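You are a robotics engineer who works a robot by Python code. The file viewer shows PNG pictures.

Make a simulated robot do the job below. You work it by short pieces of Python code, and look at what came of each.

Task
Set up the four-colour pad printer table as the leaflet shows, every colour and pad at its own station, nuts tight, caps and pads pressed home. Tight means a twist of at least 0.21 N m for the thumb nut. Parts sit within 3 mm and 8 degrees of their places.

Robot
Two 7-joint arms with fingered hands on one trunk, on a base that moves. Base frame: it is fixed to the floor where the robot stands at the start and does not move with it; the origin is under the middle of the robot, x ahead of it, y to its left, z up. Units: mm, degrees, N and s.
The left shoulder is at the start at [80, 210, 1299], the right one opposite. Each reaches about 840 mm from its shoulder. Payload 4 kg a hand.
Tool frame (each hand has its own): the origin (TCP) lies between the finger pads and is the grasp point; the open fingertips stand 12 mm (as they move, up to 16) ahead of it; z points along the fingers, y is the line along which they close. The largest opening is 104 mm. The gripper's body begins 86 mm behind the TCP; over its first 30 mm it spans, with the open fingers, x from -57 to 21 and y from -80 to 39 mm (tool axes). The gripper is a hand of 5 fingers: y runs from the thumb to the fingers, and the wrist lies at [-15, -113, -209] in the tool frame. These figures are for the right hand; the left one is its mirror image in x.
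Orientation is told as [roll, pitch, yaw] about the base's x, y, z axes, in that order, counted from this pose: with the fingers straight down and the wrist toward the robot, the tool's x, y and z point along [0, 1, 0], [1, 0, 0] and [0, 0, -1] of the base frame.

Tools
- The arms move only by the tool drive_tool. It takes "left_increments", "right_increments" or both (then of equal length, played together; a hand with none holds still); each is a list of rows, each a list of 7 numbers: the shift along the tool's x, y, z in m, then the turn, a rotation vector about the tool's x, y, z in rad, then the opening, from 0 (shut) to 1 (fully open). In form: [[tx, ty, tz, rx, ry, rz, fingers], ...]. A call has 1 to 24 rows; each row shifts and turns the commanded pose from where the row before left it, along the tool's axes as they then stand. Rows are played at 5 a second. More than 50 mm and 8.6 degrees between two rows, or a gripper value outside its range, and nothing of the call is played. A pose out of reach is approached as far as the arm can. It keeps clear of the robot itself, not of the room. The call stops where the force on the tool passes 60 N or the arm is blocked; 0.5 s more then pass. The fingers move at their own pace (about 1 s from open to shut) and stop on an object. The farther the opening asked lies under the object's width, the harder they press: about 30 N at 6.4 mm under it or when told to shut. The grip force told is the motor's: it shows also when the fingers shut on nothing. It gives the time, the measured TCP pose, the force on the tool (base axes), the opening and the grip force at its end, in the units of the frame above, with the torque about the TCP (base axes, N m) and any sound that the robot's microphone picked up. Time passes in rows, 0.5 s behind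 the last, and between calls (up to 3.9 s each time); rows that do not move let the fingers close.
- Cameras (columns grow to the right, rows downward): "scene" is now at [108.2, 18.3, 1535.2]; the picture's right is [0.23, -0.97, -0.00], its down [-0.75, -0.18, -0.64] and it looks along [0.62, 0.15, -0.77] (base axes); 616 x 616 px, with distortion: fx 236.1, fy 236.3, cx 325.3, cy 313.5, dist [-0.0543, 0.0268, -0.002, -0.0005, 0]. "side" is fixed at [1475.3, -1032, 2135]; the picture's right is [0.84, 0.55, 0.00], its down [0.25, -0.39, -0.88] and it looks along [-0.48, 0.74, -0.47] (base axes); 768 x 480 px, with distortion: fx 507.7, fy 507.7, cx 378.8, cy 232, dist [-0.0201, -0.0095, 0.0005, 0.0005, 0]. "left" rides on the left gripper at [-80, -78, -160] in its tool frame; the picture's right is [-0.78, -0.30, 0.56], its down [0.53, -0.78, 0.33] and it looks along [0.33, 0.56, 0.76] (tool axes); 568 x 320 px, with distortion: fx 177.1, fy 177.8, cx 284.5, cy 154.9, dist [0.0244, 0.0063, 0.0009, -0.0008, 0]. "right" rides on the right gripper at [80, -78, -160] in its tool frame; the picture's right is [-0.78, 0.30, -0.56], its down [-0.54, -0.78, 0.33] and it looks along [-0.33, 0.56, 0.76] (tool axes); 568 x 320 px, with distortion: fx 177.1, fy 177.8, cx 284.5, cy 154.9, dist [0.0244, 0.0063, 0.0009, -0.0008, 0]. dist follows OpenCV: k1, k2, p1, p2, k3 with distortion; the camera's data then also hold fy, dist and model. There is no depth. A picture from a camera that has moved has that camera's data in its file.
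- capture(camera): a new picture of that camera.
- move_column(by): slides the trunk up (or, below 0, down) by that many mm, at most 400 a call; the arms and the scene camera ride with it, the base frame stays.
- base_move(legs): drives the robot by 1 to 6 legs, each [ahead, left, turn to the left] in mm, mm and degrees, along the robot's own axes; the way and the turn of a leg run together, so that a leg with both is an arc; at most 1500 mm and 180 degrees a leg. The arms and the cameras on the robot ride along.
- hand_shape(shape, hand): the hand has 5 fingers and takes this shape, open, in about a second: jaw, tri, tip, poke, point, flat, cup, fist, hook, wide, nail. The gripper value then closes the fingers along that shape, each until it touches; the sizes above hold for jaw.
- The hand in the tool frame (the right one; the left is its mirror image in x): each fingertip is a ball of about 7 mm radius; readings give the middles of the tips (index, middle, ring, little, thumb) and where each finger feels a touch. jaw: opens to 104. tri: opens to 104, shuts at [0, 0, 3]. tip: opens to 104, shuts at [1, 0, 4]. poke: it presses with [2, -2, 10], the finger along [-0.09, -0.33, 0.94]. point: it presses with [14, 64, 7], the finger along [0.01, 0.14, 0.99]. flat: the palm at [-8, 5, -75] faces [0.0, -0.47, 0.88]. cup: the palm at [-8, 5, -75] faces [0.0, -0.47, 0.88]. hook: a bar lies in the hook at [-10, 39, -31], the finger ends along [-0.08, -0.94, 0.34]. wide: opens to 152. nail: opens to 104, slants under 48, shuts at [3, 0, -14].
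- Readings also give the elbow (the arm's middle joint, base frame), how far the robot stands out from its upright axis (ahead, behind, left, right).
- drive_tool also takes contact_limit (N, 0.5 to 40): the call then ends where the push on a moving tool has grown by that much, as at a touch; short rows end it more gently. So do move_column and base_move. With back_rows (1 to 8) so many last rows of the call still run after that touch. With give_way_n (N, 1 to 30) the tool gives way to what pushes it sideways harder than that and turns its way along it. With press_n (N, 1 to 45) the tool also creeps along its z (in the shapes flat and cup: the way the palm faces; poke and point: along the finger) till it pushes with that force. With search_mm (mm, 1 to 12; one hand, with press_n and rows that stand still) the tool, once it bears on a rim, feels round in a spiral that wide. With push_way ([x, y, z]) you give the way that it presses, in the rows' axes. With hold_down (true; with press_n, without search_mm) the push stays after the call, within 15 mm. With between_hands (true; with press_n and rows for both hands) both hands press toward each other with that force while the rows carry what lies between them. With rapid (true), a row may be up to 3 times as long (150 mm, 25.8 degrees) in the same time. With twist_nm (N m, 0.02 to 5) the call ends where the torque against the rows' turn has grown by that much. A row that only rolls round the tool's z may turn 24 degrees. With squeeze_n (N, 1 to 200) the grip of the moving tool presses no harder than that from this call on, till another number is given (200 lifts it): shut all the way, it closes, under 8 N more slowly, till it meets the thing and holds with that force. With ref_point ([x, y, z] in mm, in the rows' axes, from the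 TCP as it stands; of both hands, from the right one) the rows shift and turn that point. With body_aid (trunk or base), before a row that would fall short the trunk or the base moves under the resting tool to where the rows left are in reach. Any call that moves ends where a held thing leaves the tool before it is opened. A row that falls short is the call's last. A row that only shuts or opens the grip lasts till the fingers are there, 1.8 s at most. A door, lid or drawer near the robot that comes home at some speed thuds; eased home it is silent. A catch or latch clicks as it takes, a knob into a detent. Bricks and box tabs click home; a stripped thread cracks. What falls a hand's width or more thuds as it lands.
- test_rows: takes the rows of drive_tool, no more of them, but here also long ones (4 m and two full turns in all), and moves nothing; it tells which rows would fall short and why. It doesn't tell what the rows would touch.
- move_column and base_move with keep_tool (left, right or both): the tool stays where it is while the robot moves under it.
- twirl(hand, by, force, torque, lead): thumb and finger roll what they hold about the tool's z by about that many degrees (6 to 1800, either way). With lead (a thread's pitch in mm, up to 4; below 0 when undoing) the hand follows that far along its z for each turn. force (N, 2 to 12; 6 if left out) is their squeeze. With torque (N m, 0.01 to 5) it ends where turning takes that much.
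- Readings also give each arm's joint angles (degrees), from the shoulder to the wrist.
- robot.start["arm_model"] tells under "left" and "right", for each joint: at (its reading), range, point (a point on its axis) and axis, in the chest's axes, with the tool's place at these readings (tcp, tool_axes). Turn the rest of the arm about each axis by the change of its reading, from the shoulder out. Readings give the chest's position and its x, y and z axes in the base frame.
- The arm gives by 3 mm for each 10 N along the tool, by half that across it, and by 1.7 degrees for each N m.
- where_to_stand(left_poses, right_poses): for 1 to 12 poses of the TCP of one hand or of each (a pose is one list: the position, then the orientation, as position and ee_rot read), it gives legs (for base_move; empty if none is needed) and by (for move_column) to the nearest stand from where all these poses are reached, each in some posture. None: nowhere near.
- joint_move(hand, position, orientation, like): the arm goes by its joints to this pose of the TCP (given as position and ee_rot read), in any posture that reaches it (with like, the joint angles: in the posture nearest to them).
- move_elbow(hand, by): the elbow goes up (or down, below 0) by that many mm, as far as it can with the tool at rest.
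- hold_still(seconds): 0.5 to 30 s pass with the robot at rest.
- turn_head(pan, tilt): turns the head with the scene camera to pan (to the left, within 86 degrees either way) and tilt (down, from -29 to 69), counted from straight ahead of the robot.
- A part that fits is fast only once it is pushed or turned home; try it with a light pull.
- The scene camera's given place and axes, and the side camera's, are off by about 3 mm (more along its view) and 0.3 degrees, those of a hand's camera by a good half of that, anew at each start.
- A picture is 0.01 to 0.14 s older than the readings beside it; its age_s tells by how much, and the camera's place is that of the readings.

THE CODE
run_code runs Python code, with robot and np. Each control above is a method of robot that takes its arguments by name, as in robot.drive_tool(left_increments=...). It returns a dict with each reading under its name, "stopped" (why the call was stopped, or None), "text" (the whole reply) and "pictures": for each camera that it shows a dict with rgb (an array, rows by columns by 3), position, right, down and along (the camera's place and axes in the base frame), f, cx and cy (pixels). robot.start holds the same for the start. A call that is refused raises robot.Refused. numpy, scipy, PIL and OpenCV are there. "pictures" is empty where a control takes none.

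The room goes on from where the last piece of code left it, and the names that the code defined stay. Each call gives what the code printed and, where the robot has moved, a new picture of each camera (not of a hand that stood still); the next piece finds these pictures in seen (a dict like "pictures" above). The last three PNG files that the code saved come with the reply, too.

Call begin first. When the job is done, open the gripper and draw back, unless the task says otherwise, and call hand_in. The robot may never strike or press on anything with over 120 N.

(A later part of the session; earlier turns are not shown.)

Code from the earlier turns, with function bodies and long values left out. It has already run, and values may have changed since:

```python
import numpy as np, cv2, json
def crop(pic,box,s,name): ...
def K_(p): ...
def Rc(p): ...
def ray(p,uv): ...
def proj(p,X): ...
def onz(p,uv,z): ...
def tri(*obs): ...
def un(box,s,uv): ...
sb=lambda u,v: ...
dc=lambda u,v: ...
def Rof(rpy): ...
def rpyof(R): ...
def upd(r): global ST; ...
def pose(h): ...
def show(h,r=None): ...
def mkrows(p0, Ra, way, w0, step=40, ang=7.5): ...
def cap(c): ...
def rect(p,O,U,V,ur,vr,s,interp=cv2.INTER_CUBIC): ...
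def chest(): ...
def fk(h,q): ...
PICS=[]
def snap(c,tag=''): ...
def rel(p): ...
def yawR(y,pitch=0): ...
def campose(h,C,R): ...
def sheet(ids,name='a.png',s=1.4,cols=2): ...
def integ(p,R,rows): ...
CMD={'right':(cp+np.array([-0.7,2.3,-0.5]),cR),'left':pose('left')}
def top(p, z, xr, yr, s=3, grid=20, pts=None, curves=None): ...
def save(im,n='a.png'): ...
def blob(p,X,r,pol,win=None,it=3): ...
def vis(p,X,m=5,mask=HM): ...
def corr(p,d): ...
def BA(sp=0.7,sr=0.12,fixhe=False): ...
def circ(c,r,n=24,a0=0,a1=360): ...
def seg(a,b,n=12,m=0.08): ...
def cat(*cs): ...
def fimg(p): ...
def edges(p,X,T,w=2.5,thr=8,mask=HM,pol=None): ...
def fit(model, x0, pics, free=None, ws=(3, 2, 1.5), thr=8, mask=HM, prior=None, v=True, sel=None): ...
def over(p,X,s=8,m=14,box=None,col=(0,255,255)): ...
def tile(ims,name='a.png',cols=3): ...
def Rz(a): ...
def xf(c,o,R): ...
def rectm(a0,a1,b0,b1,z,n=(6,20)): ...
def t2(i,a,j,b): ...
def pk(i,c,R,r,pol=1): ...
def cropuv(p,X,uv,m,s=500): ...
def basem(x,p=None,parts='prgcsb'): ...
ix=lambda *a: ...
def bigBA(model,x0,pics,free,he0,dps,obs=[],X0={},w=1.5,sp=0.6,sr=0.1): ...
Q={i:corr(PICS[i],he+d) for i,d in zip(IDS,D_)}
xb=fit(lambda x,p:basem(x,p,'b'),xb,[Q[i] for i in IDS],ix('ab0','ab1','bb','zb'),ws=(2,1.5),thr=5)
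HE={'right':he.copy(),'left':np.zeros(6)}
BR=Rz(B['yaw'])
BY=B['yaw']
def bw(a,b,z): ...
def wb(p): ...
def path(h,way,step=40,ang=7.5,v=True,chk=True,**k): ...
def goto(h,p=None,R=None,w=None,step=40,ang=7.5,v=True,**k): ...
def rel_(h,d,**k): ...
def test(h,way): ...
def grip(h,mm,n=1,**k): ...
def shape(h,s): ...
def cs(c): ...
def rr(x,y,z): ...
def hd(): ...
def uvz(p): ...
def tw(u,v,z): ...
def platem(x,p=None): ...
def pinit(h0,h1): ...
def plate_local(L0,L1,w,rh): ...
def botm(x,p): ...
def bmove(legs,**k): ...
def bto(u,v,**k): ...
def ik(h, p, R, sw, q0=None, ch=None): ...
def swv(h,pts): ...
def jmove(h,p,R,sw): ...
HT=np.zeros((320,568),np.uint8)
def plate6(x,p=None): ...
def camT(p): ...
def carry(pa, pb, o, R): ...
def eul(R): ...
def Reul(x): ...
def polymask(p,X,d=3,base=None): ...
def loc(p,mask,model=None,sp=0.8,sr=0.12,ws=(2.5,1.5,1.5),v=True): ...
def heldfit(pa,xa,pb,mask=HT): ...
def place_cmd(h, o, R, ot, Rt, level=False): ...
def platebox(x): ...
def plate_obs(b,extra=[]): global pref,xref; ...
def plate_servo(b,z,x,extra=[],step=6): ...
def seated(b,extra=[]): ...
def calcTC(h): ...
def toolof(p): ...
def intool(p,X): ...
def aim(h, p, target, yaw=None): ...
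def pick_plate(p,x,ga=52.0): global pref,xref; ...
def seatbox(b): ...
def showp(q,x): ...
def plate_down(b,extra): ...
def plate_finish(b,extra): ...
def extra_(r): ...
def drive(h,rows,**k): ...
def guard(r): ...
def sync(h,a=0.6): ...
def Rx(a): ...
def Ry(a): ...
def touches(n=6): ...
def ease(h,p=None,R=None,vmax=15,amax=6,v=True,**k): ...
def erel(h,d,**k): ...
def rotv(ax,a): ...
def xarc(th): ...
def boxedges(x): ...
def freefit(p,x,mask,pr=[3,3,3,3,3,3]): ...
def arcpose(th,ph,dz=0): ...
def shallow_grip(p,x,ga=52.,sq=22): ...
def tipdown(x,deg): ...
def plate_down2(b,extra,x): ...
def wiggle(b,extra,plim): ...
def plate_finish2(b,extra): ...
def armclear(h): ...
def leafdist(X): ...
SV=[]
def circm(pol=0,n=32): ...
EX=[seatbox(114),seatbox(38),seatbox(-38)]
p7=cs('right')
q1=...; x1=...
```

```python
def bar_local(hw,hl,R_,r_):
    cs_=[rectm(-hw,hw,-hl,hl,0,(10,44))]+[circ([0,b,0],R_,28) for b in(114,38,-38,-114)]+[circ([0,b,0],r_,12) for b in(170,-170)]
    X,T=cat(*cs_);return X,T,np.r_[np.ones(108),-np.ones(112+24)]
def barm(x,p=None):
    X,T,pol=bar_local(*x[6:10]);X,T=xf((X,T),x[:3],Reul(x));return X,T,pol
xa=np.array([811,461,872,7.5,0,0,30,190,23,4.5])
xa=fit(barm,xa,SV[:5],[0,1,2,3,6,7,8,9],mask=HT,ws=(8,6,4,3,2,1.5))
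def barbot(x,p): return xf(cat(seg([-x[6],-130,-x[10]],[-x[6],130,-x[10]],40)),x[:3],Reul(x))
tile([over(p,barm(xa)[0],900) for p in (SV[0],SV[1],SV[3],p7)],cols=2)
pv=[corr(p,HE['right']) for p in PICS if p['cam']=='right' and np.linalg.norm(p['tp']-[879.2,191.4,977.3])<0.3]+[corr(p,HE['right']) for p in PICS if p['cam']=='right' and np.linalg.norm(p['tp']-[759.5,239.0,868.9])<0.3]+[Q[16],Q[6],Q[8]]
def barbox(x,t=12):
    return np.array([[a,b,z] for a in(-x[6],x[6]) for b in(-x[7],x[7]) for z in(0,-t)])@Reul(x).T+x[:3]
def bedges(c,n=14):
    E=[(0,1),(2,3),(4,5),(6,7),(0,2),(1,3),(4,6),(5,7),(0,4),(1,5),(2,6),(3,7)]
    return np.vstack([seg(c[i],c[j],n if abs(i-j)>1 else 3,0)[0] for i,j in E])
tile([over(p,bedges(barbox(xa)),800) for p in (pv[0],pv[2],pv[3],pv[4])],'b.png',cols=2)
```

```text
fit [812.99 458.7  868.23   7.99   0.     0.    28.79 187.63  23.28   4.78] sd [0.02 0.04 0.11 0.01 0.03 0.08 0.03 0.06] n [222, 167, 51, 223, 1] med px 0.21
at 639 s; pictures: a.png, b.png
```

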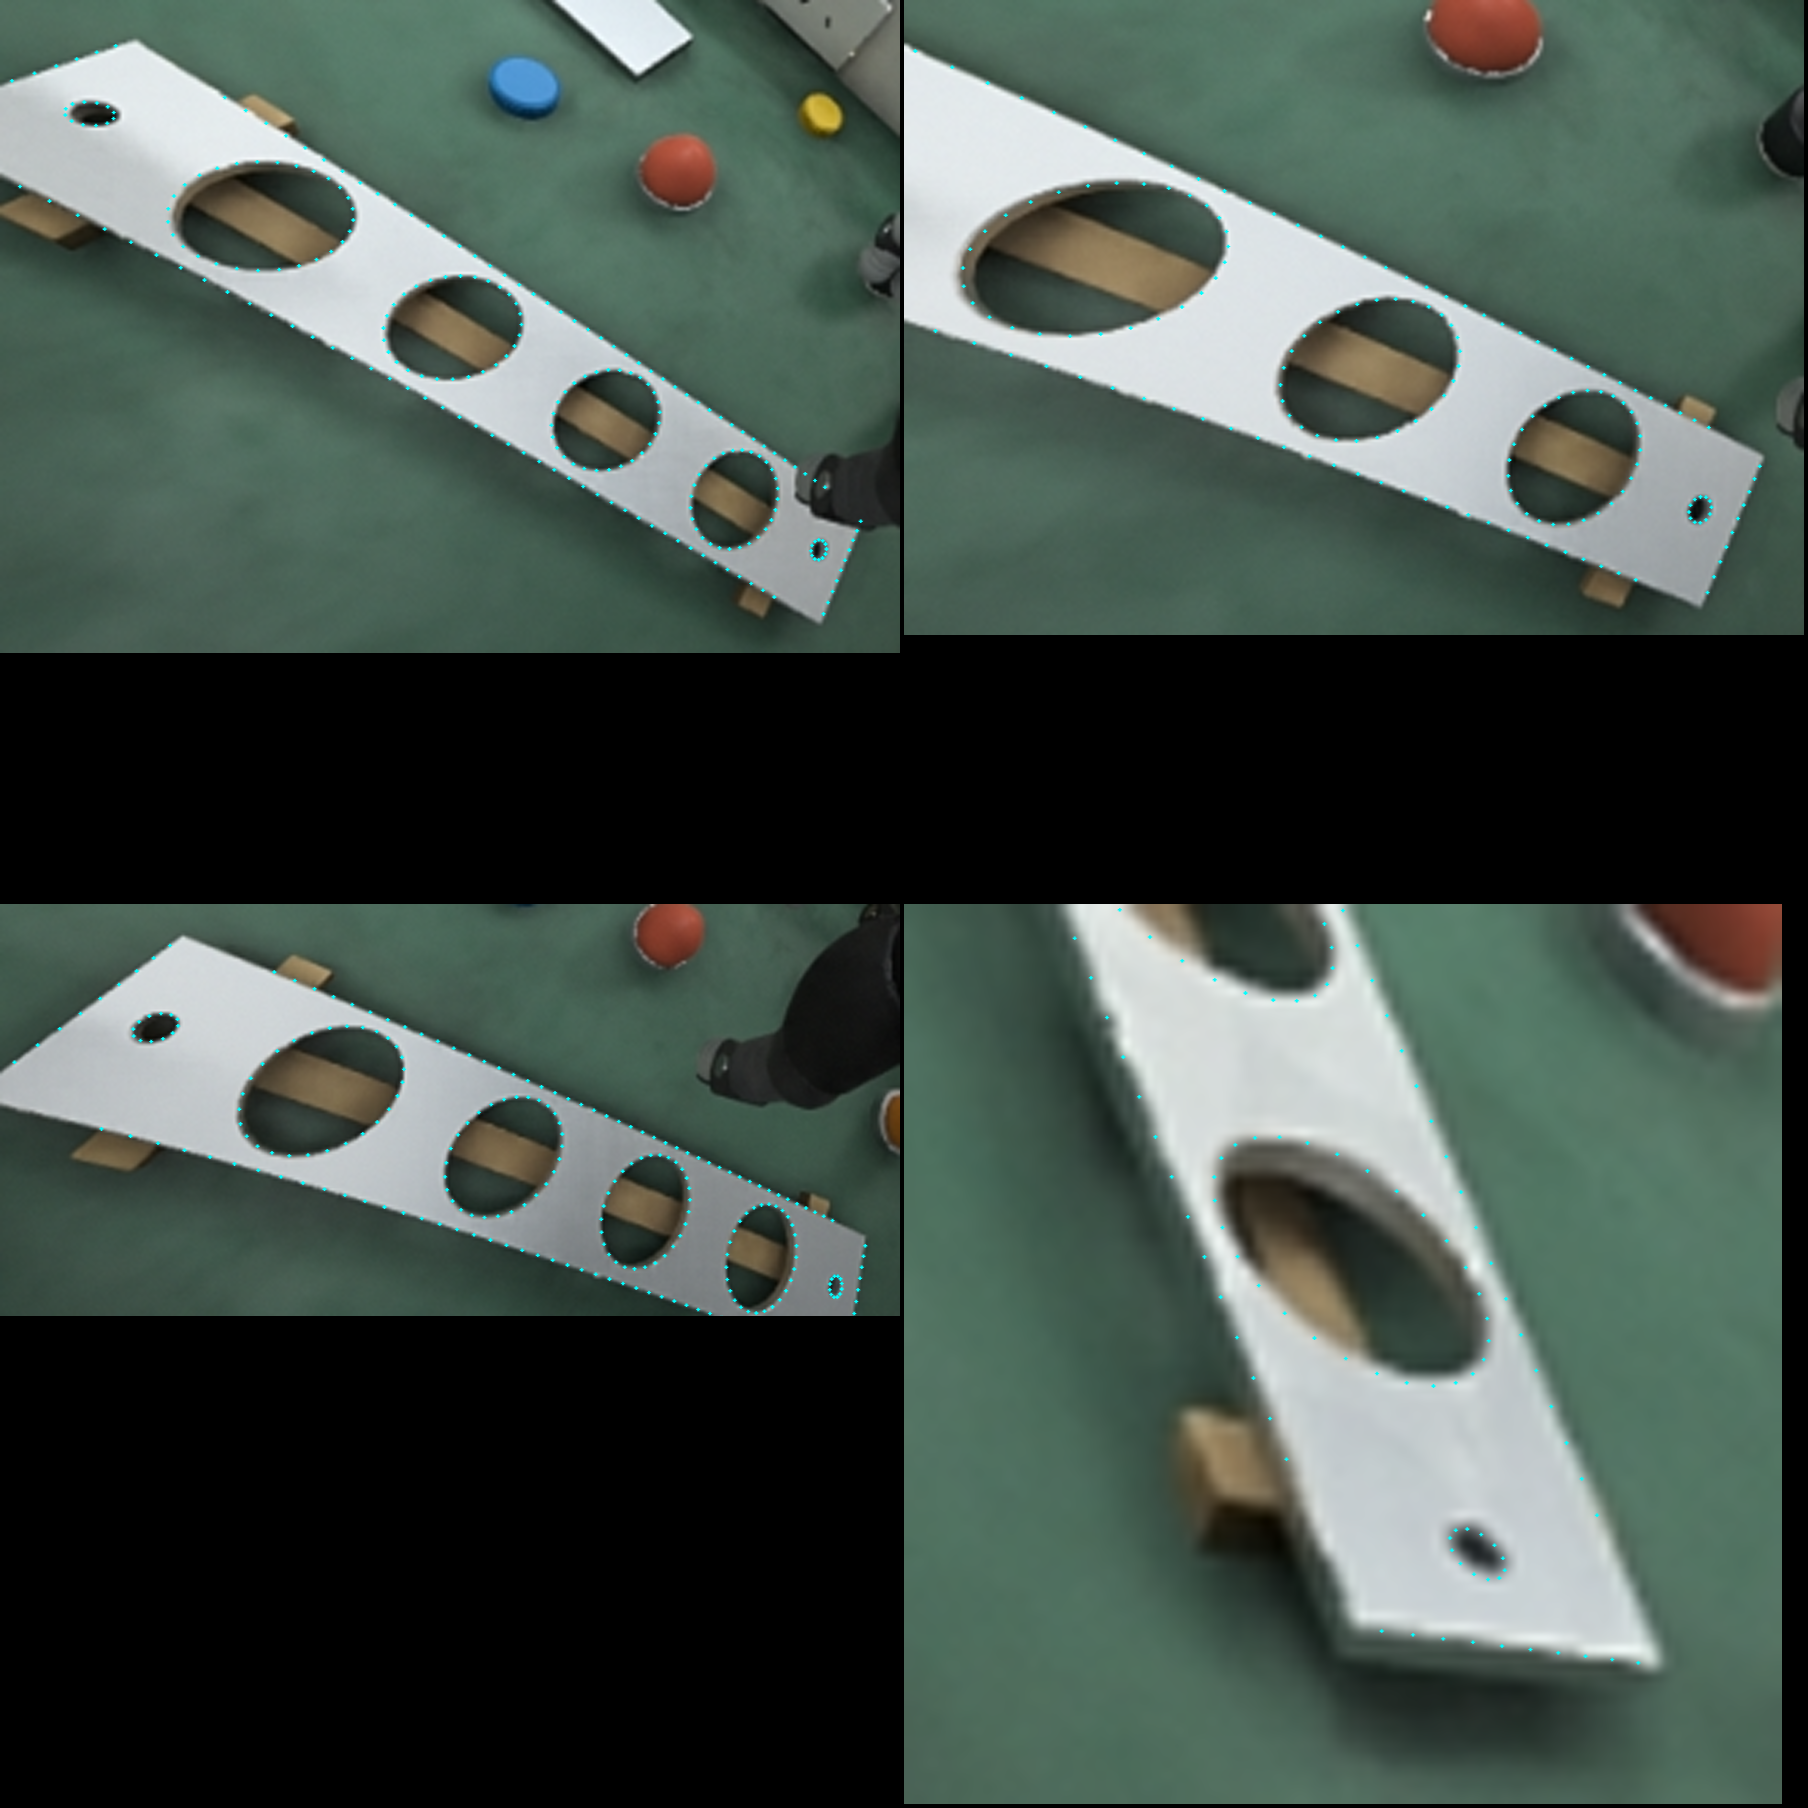

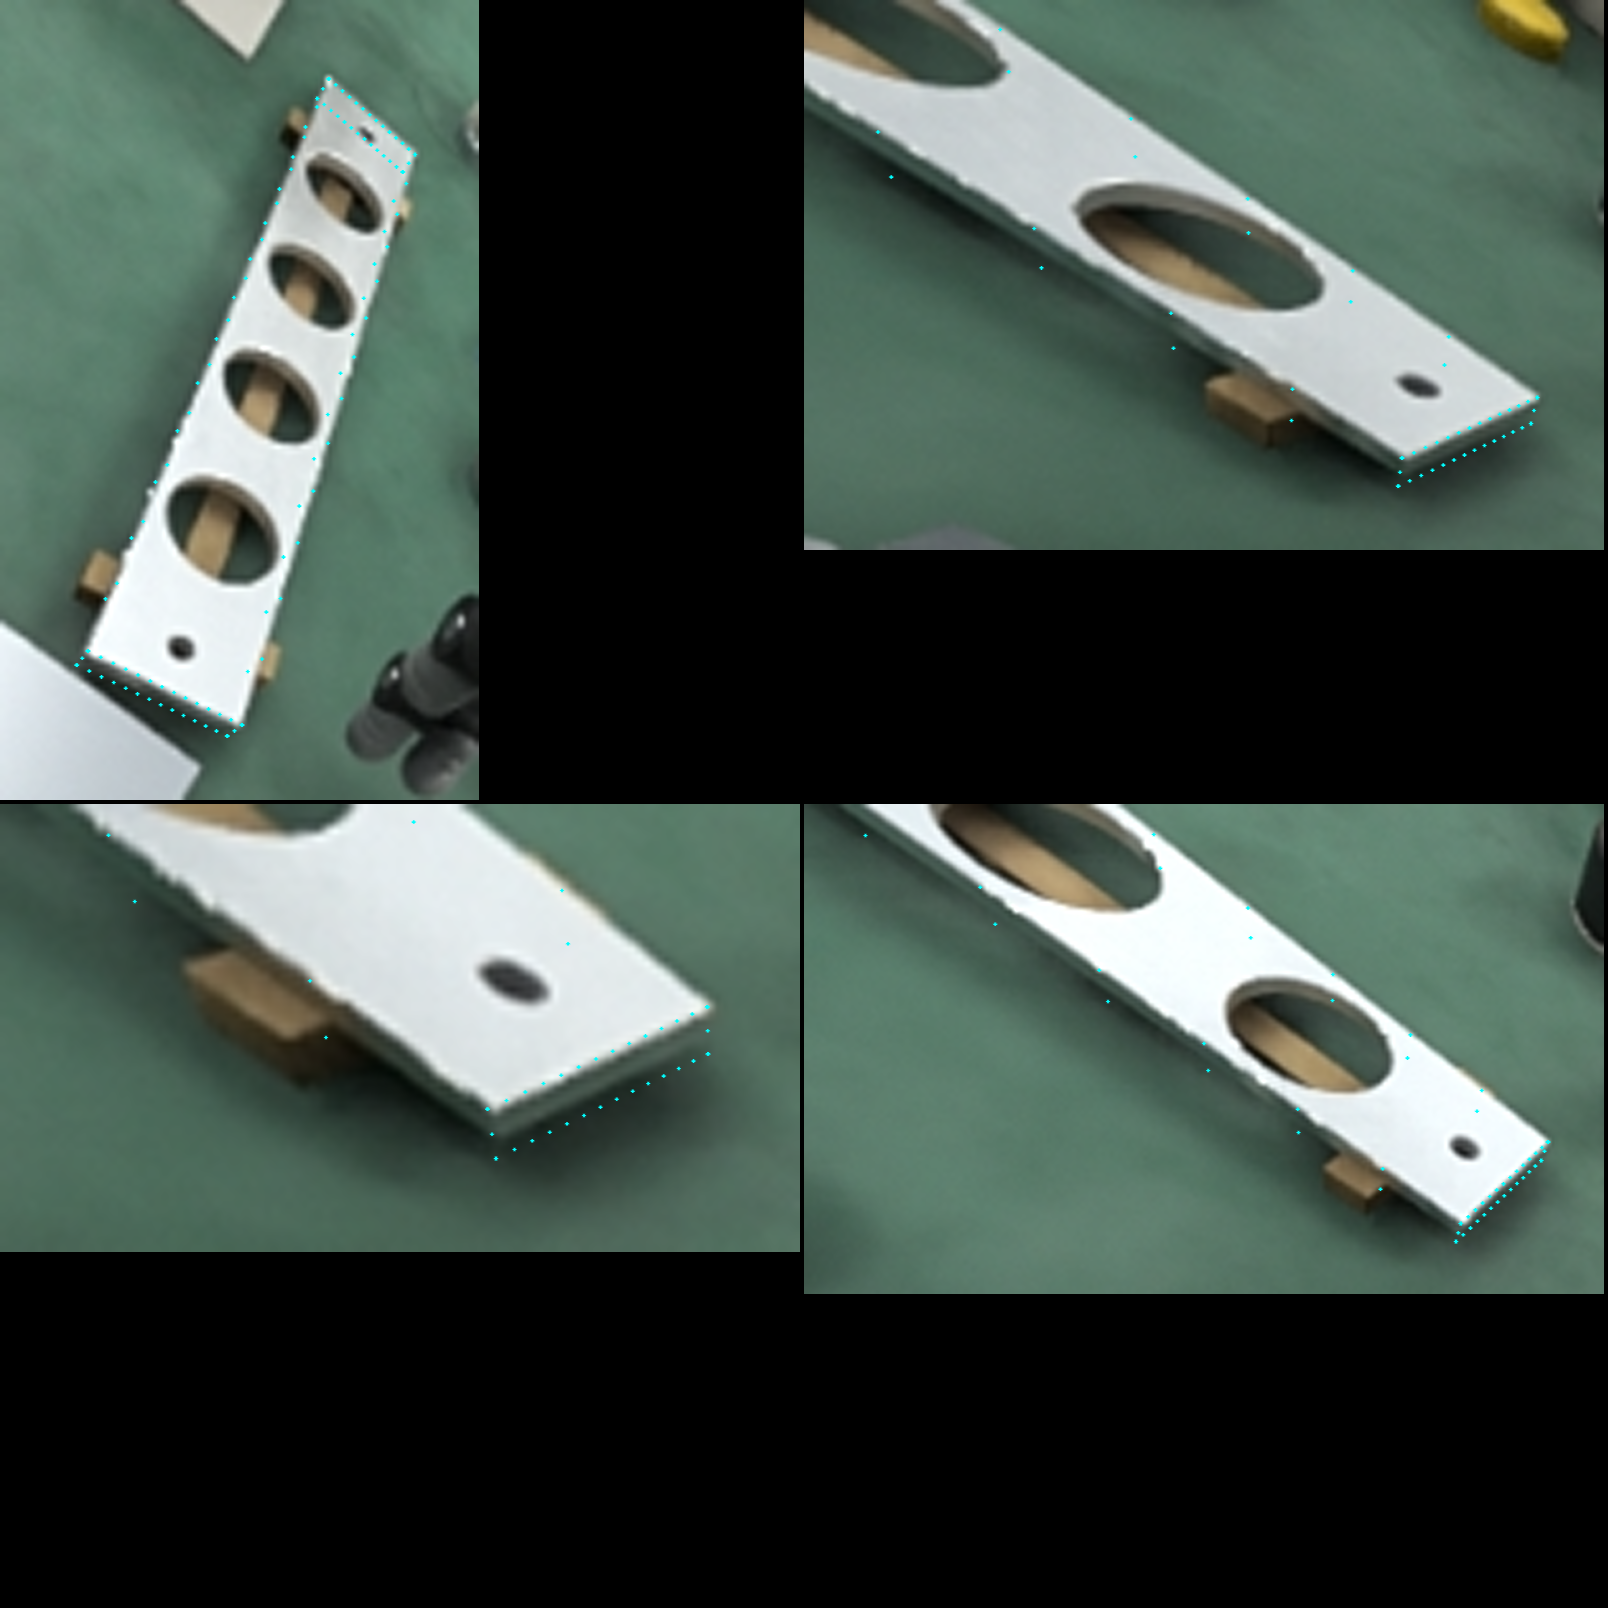

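```python
def endm(x,p):
    X,T=cat(seg([25,-x[7],0],[-25,-x[7],0],12),seg([25,-x[7],-x[10]],[-25,-x[7],-x[10]],12));X,T=xf((X,T),x[:3],Reul(x));return X,T
for p in(p7,pv[2],pv[3]): print(fit(endm,np.r_[xa,7],[p],[7,10],ws=(1.3,1),thr=4,v=False)[[7,10]])
r=goto('right',[760,0,1000],yawR(50),w=76/104)
r=guard(bto(-190,500))
r=goto('right',[800,330,980],yawR(8));sync('right')
r=goto('right',[xa[0],xa[1],920],yawR(xa[3]));sync('right');print(armclear('right'))
p=cs('right');x1=fit(barm,xa,[p],[0,1,2,3],mask=HT,ws=(4,3,2,1.5))
tile([over(p,barm(x1)[0],3,box=(0,0,420,320))])
```

```text
[187.41   6.8 ]
[188.32   7.02]
[188.42   6.67]
right p [758.9, 0.9, 1000.0] rot [0.0, 0.1, 49.9] F [0.0, 0.4, -1.4] M [-0.01, -0.01, 0.02] w 73.7 g 0.1 stop: None
    meas-cmd [-1.1  0.9  0. ] [-0.08  0.06 -0.1 ] q [75.0, 41.0, -73.5, 109.3, 59.8, -81.6, -24.2] elb [457.7, -213.4, 1069.1]
base [281.1, 274.2, 7.0] [-190.62  492.98] None
right p [801.4, 331.6, 977.1] rot [0.0, 0.0, 7.9] F [0.6, -1.0, -0.5] M [0.0, -0.03, 0.0] w 73.8 g 0.0 stop: None
    meas-cmd [ 1.4  1.6 -2.9] [ 0.   0.  -0.1] q [14.3, 44.5, -65.5, 91.7, 11.3, -86.8, 54.1] elb [588.4, 36.6, 1079.1]
right p [812.3, 459.5, 922.0] rot [0.1, -0.1, 8.2] F [-0.9, -0.4, 0.4] M [-0.02, 0.01, -0.01] w 73.8 g 0.1 stop: None
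    meas-cmd [-0.69  0.8   2.  ] [ 0.11 -0.08  0.21] q [-12.2, 52.0, -61.6, 61.3, 10.5, -74.9, 65.8] elb [608.3, 135.9, 1107.3]
191.4191301682545
 fit [813.85 457.33 867.51   7.94   0.     0.    28.79 187.63  23.28   4.78] sd [0.06 0.06 0.13 0.03] n [178] med px 0.10
at 649 s; pictures: scene, right, left, side, a.png
```

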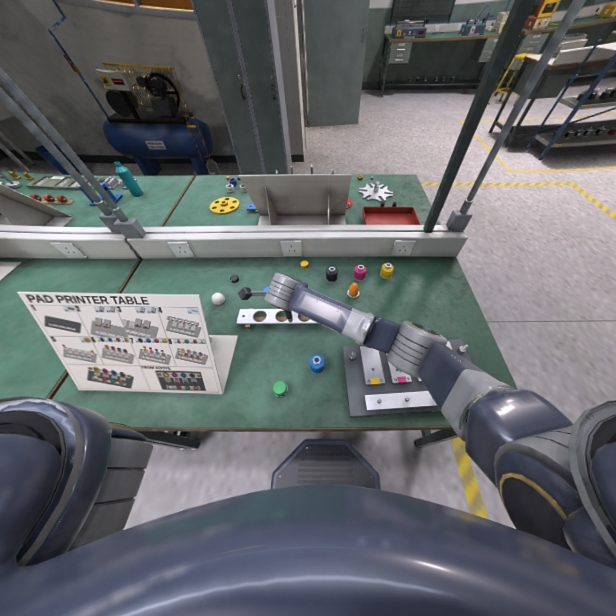

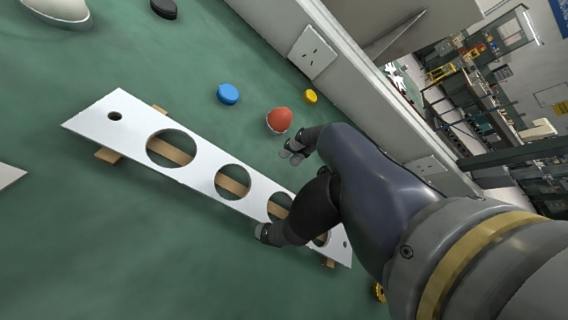

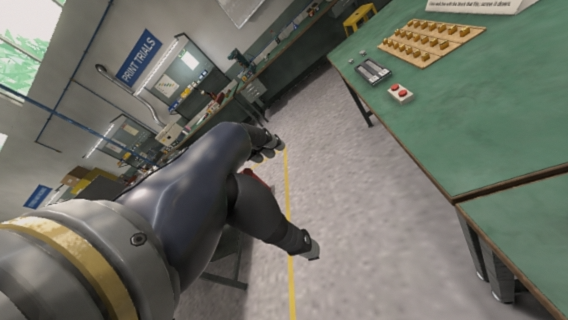

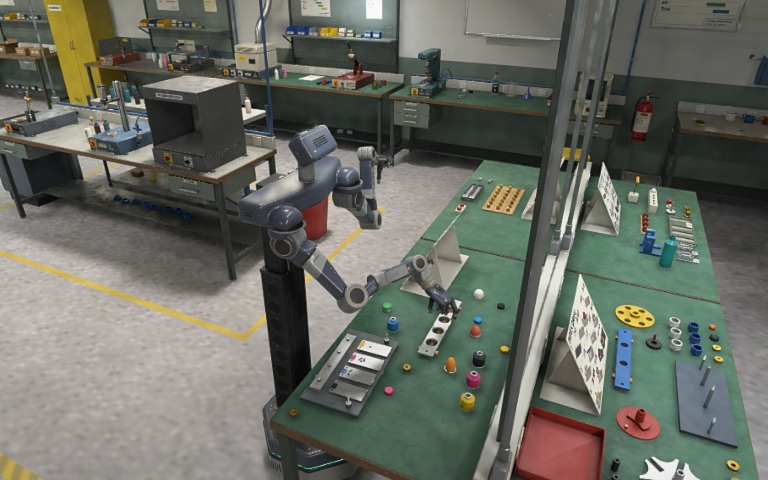

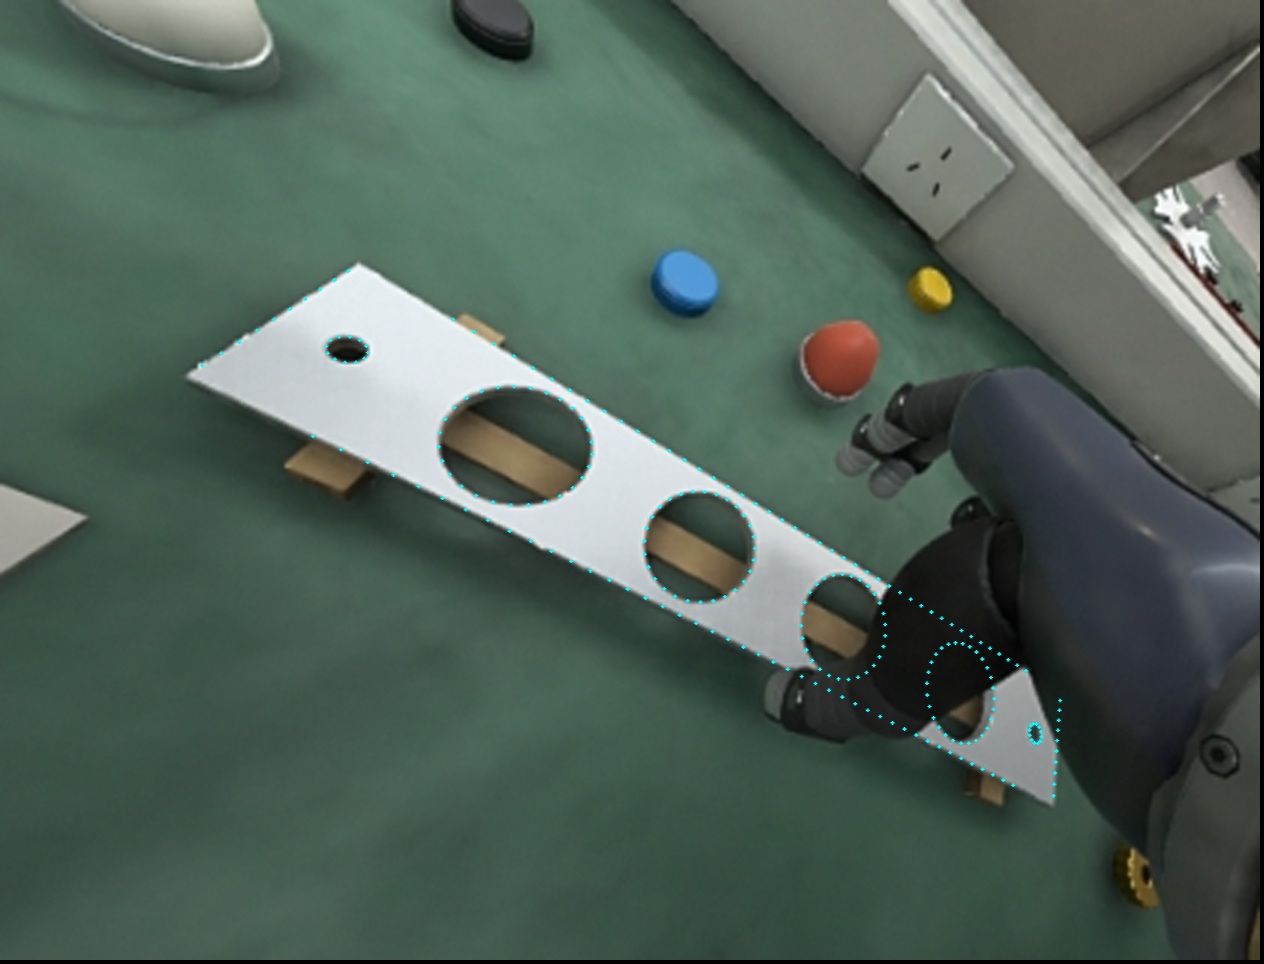

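```python
pt,Rt=aim('right',p,[x1[0],x1[1],x1[2]+12],x1[3]);r=guard(goto('right',pt,Rt,w=70/104,step=10,contact_limit=5))
p=cs('right');x1=fit(barm,x1,[p],[0,1,2,3],mask=HT);print(intool(p,x1[:3]))
pt,Rt=aim('right',p,[x1[0],x1[1],x1[2]-1.8],x1[3]);r=guard(goto('right',pt,Rt,w=65/104,step=4,contact_limit=5))
p=cs('right');x1=fit(barm,x1,[p],[0,1,2,3],mask=HT);it=intool(p,x1[:3]);print(it)
if np.linalg.norm(it-[0,0,-1.8])>0.7:
    pt,Rt=aim('right',p,[x1[0],x1[1],x1[2]-1.8],x1[3]);r=goto('right',pt,Rt)
r=grip('right',0,4,squeeze_n=26);show('right');print(r.get('right_touch'))
p5=cs('right');x5=fit(barm,x1,[p5],[0,1,2,3],mask=HT);print(intool(p5,x5[:3]))
r=ease('right',CMD['right'][0]+[0,0,12],vmax=2.5);print(r.get('right_touch'))
def barfit(pa,xa_,pb,v=True):
    o,R=carry(pa,pb,xa_[:3],Reul(xa_));x=np.r_[o,eul(R),xa_[6:]]
    y=fit(barm,x,[pb],range(6),mask=HT,prior=[1,1,.5,2,3,1.5,1,1,1,1],ws=(5,3,2,1.5),v=False)
    if v: print(' held change',(y-x)[:6])
    return y
p6=cs('right');x6=barfit(p5,x5,p6);print(x6)
tile([over(p,barm(x)[0],2.3,box=(0,0,400,320)) for p,x in((p5,x5),(p6,x6))])
```

```text
right p [813.4, 458.9, 881.2] rot [0.0, -0.1, 7.9] F [-1.0, 0.0, 0.1] M [-0.03, 0.0, 0.01] w 68.1 g 0.1 stop: None
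    meas-cmd [-0.19 -0.14  1.42] [-0.05 -0.05  0.03] q [-13.8, 49.5, -61.8, 55.6, 8.1, -68.9, 68.0] elb [603.7, 141.8, 1099.3]
 fit [814.09 458.89 869.16   7.91   0.     0.    28.79 187.63  23.28   4.78] sd [0.07 0.06 0.11 0.03] n [149] med px 0.17
[ 0.26 -0.61 12.08]
right p [813.4, 457.4, 866.1] rot [0.0, -0.1, 7.8] F [0.4, -0.1, -0.2] M [0.0, 0.0, -0.01] w 63.7 g 0.1 stop: None
    meas-cmd [ 0.43 -1.84  0.2 ] [-0.05 -0.05 -0.23] q [-14.0, 49.4, -63.8, 53.5, 8.6, -66.7, 69.5] elb [601.4, 144.5, 1097.1]
 fit [812.64 459.11 869.12   7.9    0.     0.    28.79 187.63  23.28   4.78] sd [0.07 0.06 0.11 0.03] n [140] med px 0.17
[ 0.41 -0.32 -2.2 ]
right p [813.3, 457.7, 866.2] rot [0.0, -0.1, 7.9] F [0.7, 0.9, -0.6] M [-0.03, 0.06, -0.02] w 47.4 g 25.8 stop: None
[[7.8, 28.6, 3.4], [-9.3, 28.8, 4.3], None, None, [0.0, -29.4, 2.9]]
 fit [812.7  459.16 869.12   7.94   0.     0.    28.79 187.63  23.28   4.78] sd [0.07 0.06 0.1  0.03] n [139] med px 0.15
[ 0.16 -0.19 -2.1 ]
right p [812.3, 458.2, 879.4] rot [0.0, -0.1, 7.8] F [1.5, -0.6, -2.5] M [0.02, 0.01, 0.03] w 47.3 g 26.4 stop: None
    meas-cmd [-0.67 -1.04  1.5 ] [-0.05 -0.05 -0.23] q [-13.4, 49.8, -63.4, 55.6, 8.8, -68.7, 68.8] elb [603.4, 142.8, 1098.1]
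[[8.3, 28.5, 4.2], [-8.9, 29.3, 4.0], None, None, [0.2, -28.9, 2.4]]
 held change [-0.06 -0.19 -0.39 -0.01  0.47  0.07]
[813.91 457.48 880.47   7.99   0.34  -0.05  28.79 187.63  23.28   4.78]
at 660 s; pictures: scene, right, side, a.png
```

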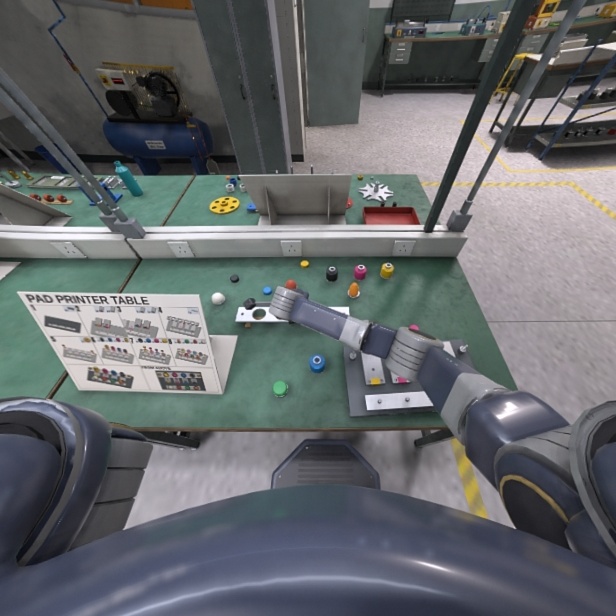

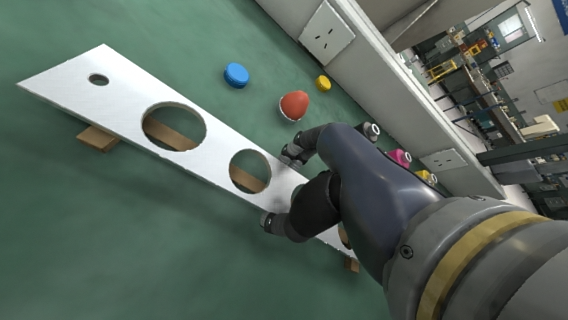

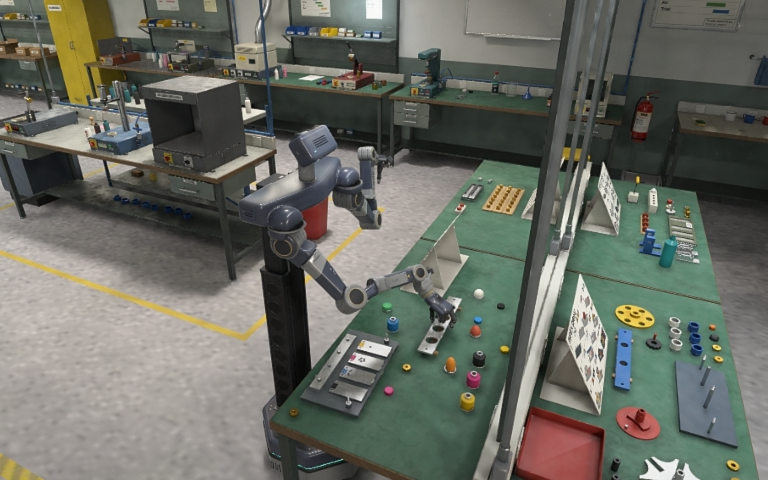

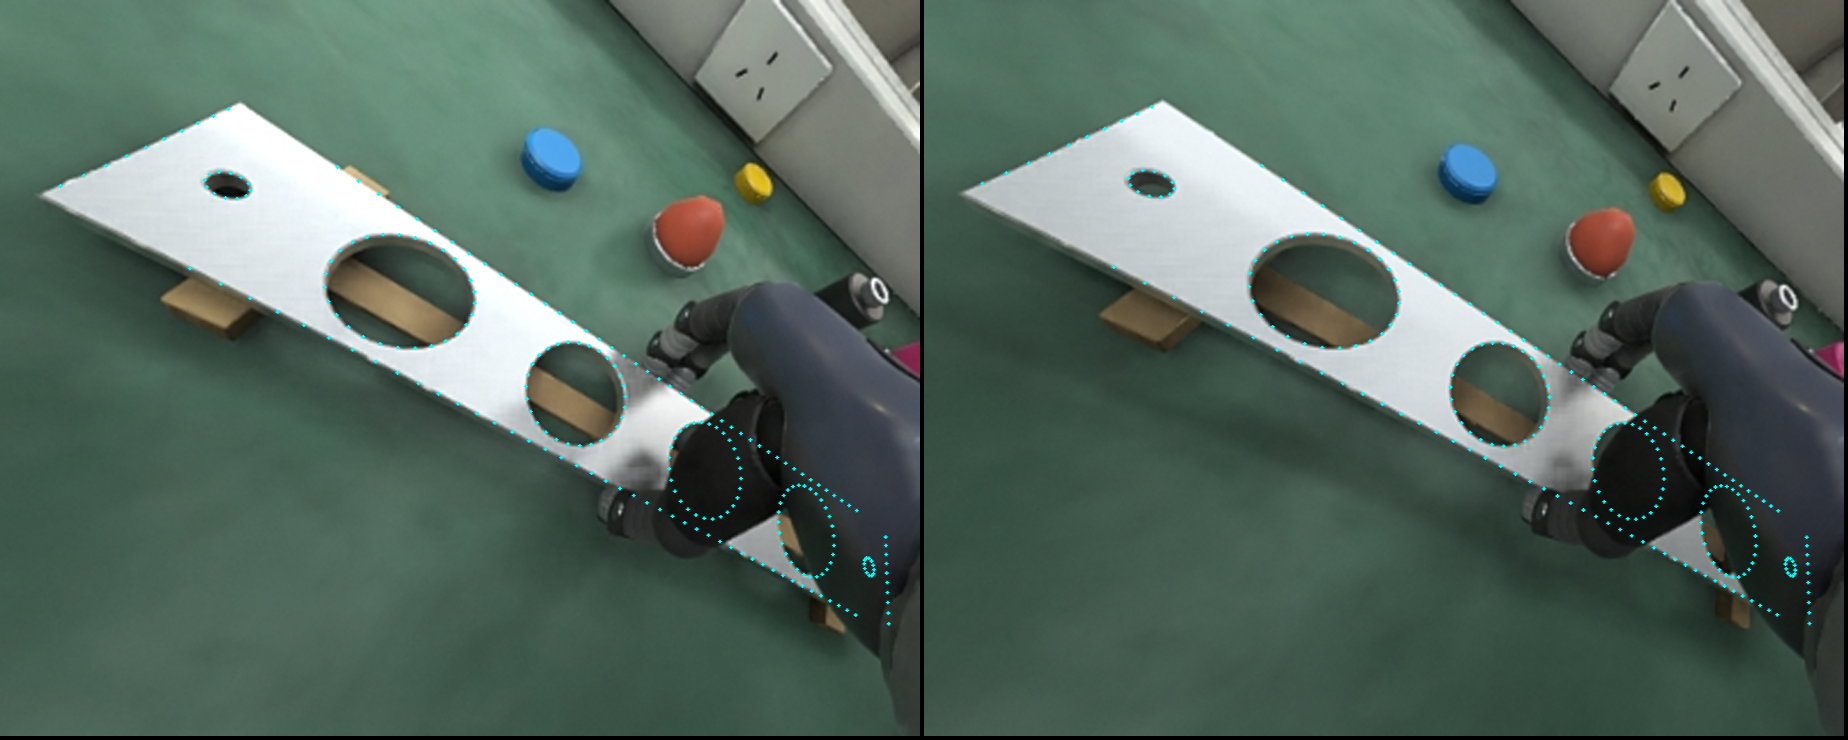

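```python
import inspect
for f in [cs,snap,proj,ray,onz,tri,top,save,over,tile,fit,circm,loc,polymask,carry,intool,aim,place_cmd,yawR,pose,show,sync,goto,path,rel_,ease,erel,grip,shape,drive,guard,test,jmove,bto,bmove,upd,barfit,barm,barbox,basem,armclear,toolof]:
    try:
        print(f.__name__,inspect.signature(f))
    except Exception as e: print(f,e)
show('right')
p7=cs('right')
x7=barfit(p6,x6,p7)
print(x7)
```

```text
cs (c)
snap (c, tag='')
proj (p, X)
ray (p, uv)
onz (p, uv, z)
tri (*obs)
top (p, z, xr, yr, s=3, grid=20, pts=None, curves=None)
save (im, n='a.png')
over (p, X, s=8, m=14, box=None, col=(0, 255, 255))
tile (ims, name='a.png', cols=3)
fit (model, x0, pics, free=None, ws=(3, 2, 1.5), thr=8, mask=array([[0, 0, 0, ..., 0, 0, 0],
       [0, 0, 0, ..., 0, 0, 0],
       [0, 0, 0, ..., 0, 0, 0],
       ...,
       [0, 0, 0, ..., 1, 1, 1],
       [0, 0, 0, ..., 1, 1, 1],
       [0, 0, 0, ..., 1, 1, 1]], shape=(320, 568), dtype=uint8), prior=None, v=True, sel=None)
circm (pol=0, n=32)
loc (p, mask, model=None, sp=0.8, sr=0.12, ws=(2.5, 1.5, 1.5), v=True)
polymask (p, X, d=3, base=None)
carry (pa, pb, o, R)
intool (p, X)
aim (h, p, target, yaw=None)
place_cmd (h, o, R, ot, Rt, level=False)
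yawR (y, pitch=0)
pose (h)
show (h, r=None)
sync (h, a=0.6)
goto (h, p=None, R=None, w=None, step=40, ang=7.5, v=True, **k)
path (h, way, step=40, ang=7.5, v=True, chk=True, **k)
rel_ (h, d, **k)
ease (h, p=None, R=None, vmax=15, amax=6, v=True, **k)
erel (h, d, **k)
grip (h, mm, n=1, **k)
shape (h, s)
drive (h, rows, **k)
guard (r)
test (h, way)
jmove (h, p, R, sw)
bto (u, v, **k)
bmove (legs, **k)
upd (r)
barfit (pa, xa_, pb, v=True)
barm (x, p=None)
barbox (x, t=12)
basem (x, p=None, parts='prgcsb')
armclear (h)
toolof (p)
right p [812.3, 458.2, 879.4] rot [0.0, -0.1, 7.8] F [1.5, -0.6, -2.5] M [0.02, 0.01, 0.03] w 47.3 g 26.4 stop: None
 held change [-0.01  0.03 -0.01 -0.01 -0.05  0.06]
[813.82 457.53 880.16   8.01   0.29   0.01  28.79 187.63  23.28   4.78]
at 662 s; pictures: none, as the robot has not moved
```

```python
from PIL import Image
save(p7['rgb'],'a.png')
s=snap('scene'); save(s['rgb'],'b.png')
s2=snap('side'); save(s2['rgb'],'c.png')
print(CMD['right'])
```

```text
(array([812.97, 459.24, 877.9 ]), array([[-0.14,  0.99,  0.  ],
       [ 0.99,  0.14,  0.  ],
       [ 0.  ,  0.  , -1.  ]]))
at 665 s; pictures: a.png, b.png, c.png
```

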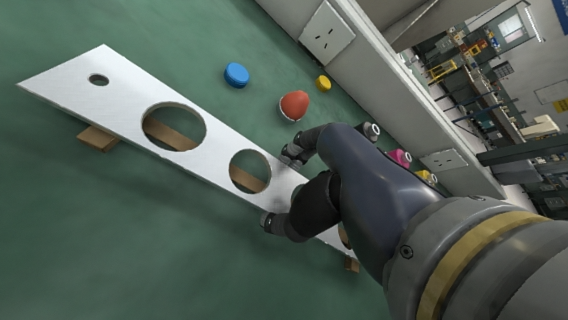

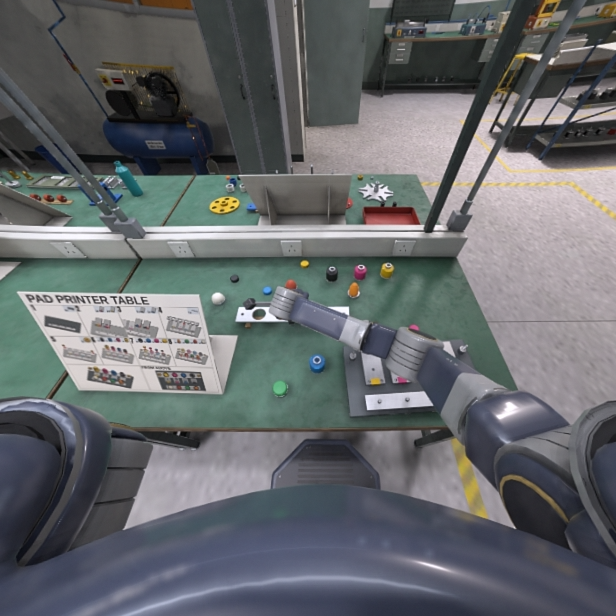

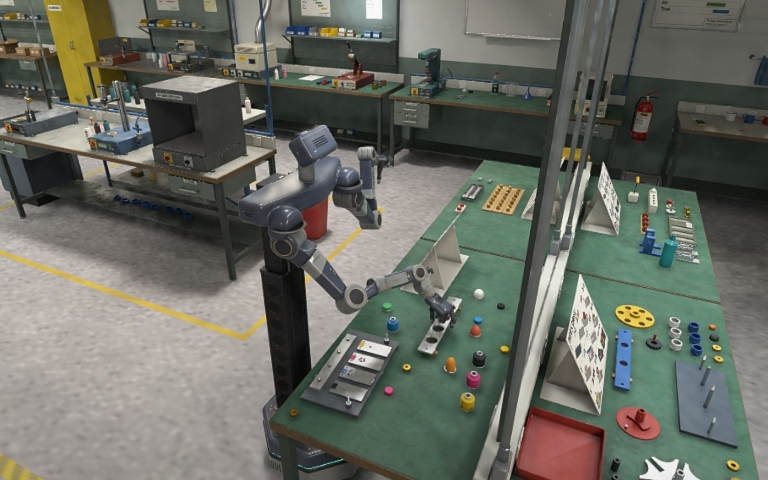

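```python
h='right'
cp,cR=CMD[h]
print(bw(78,0,935))
print(test(h,[(np.array([813,459,935]),cR,None),(np.array([813,380,935]),cR,None),(bw(78,0,935),yawR(BY),None),(bw(78,0,889),yawR(BY),None)]))
ease(h,[cp[0],cp[1],935],vmax=12)
ease(h,[cp[0],360,935],vmax=20)
p8=cs('right');x8=barfit(p7,x7,p8);print(x8)
ease(h,bw(78,0,935),yawR(BY),vmax=22)
p9=cs('right');x9=barfit(p8,x8,p9);print(x9,wb(x9[:3]))
```

```text
[718.5   83.85 935.  ]
every row is in reach
right fingertips at the last pose, as now bent (base frame): [[749.0, 98.0, 886.0], [752.0, 81.0, 886.0], [719.0, 58.0, 955.0], [719.0, 46.0, 960.0], [685.0, 77.0, 886.0]]
{'stopped': None, 'text': 'every row is in reach\nright fingertips at the last pose, as now bent (base frame): [[749.0, 98.0, 886.0], [752.0, 81.0, 886.0], [719.0, 58.0, 955.0], [719.0, 46.0, 960.0], [685.0, 77.0, 886.0]]', 'every row is in reach': '', 'right fingertips at the last pose, as now bent (base frame)': [[749.0, 98.0, 886.0], [752.0, 81.0, 886.0], [719.0, 58.0, 955.0], [719.0, 46.0, 960.0], [685.0, 77.0, 886.0]], 'pictures': {}}
right p [813.0, 458.5, 934.7] rot [0.0, -0.1, 7.8] F [-0.5, 0.3, -2.8] M [0.0, 0.0, -0.01] w 46.8 g 25.9 stop: None
    meas-cmd [ 0.03 -0.74 -0.3 ] [-0.05 -0.05 -0.23] q [-12.1, 52.8, -60.9, 62.8, 10.8, -77.0, 65.5] elb [613.3, 141.1, 1110.7]
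right p [812.3, 360.7, 935.4] rot [0.0, -0.1, 7.9] F [-0.2, -0.1, -4.0] M [0.0, -0.04, 0.01] w 46.8 g 25.8 stop: None
    meas-cmd [-0.67  0.7   0.4 ] [-0.05 -0.05 -0.13] q [8.7, 44.1, -66.3, 82.0, 9.1, -79.7, 57.9] elb [587.9, 57.7, 1078.7]
 held change [ 0.23  0.48 -0.19 -0.2  -0.18  0.13]
[811.46 359.32 938.48   7.84   0.2    0.1   28.79 187.63  23.28   4.78]
right p [718.2, 82.6, 935.9] rot [0.2, 0.1, 10.6] F [0.0, 1.1, -2.8] M [-0.02, -0.02, 0.03] w 46.7 g 25.7 stop: None
    meas-cmd [-0.3  -1.25  0.9 ] [ 0.18  0.14 -0.13] q [99.0, 37.8, -108.6, 118.6, 24.0, -66.9, 20.6] elb [363.7, -106.2, 1064.9]
 held change [ 0.02 -0.03 -0.19 -0.09  0.31 -0.07]
[717.48  82.51 935.89  10.59   0.49   0.2   28.79 187.63  23.28   4.78] [ 76.75  -1.13 935.89]
at 676 s; pictures: scene, right, side
```

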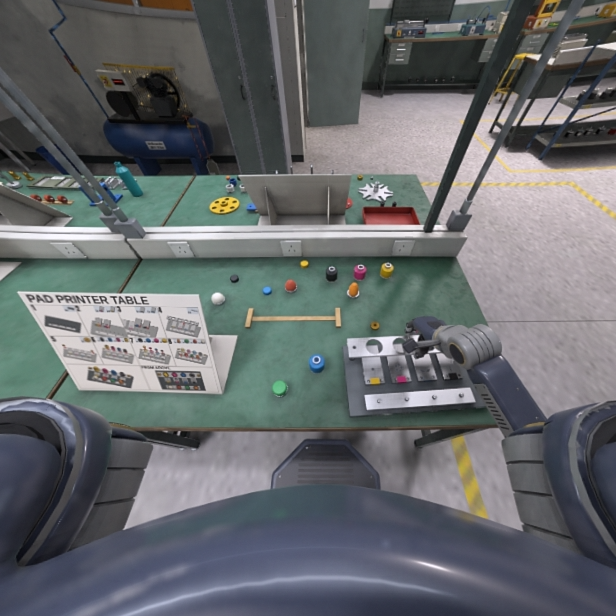

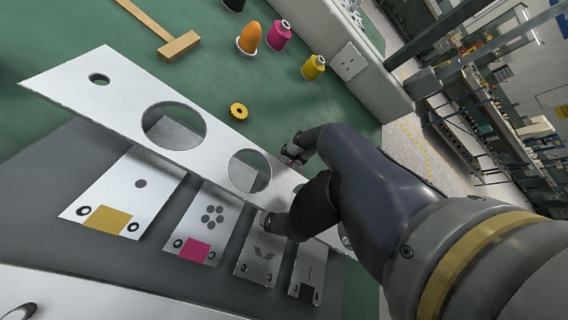

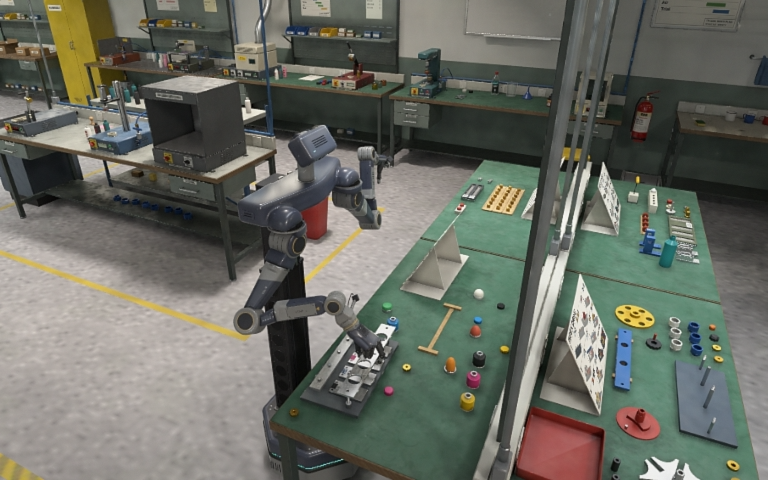

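```python
def barloc(p,x):
    m=polymask(p,barbox(x),3,HT)
    for b in (114,38,-38,-114): m=polymask(p,seatbox(b),2,m)
    pl=loc(p,m)
    o,R=carry(p,pl,x[:3],Reul(x))
    hl=o+R@[0,170,0];hr=o+R@[0,-170,0]
    print('centre',wb(o),'yaw',eul(R)[0]-BY,eul(R)[1:],'L',wb(hl),'R',wb(hr))
    return pl,o,R,m
pl,o,R,m=barloc(p9,x9)
M=basem(xb,None,'prgcs')
im=over(pl,np.r_[M[0],barm(np.r_[o,eul(R),x9[6:]])[0]],s=3,box=(0,0,400,320))
save(im,'a.png')
```

```text
 loc [-0.38 -0.59  0.32 -0.08  0.08  0.17] n 24 med 0.09
centre [ 77.12  -0.89 935.68] yaw -0.3363925140738875 [np.float64(0.49958411799994334), np.float64(0.15849951083948136)] L [ 78.12 169.1  937.16] R [  76.11 -170.88  934.2 ]
at 676 s; pictures: a.png
```

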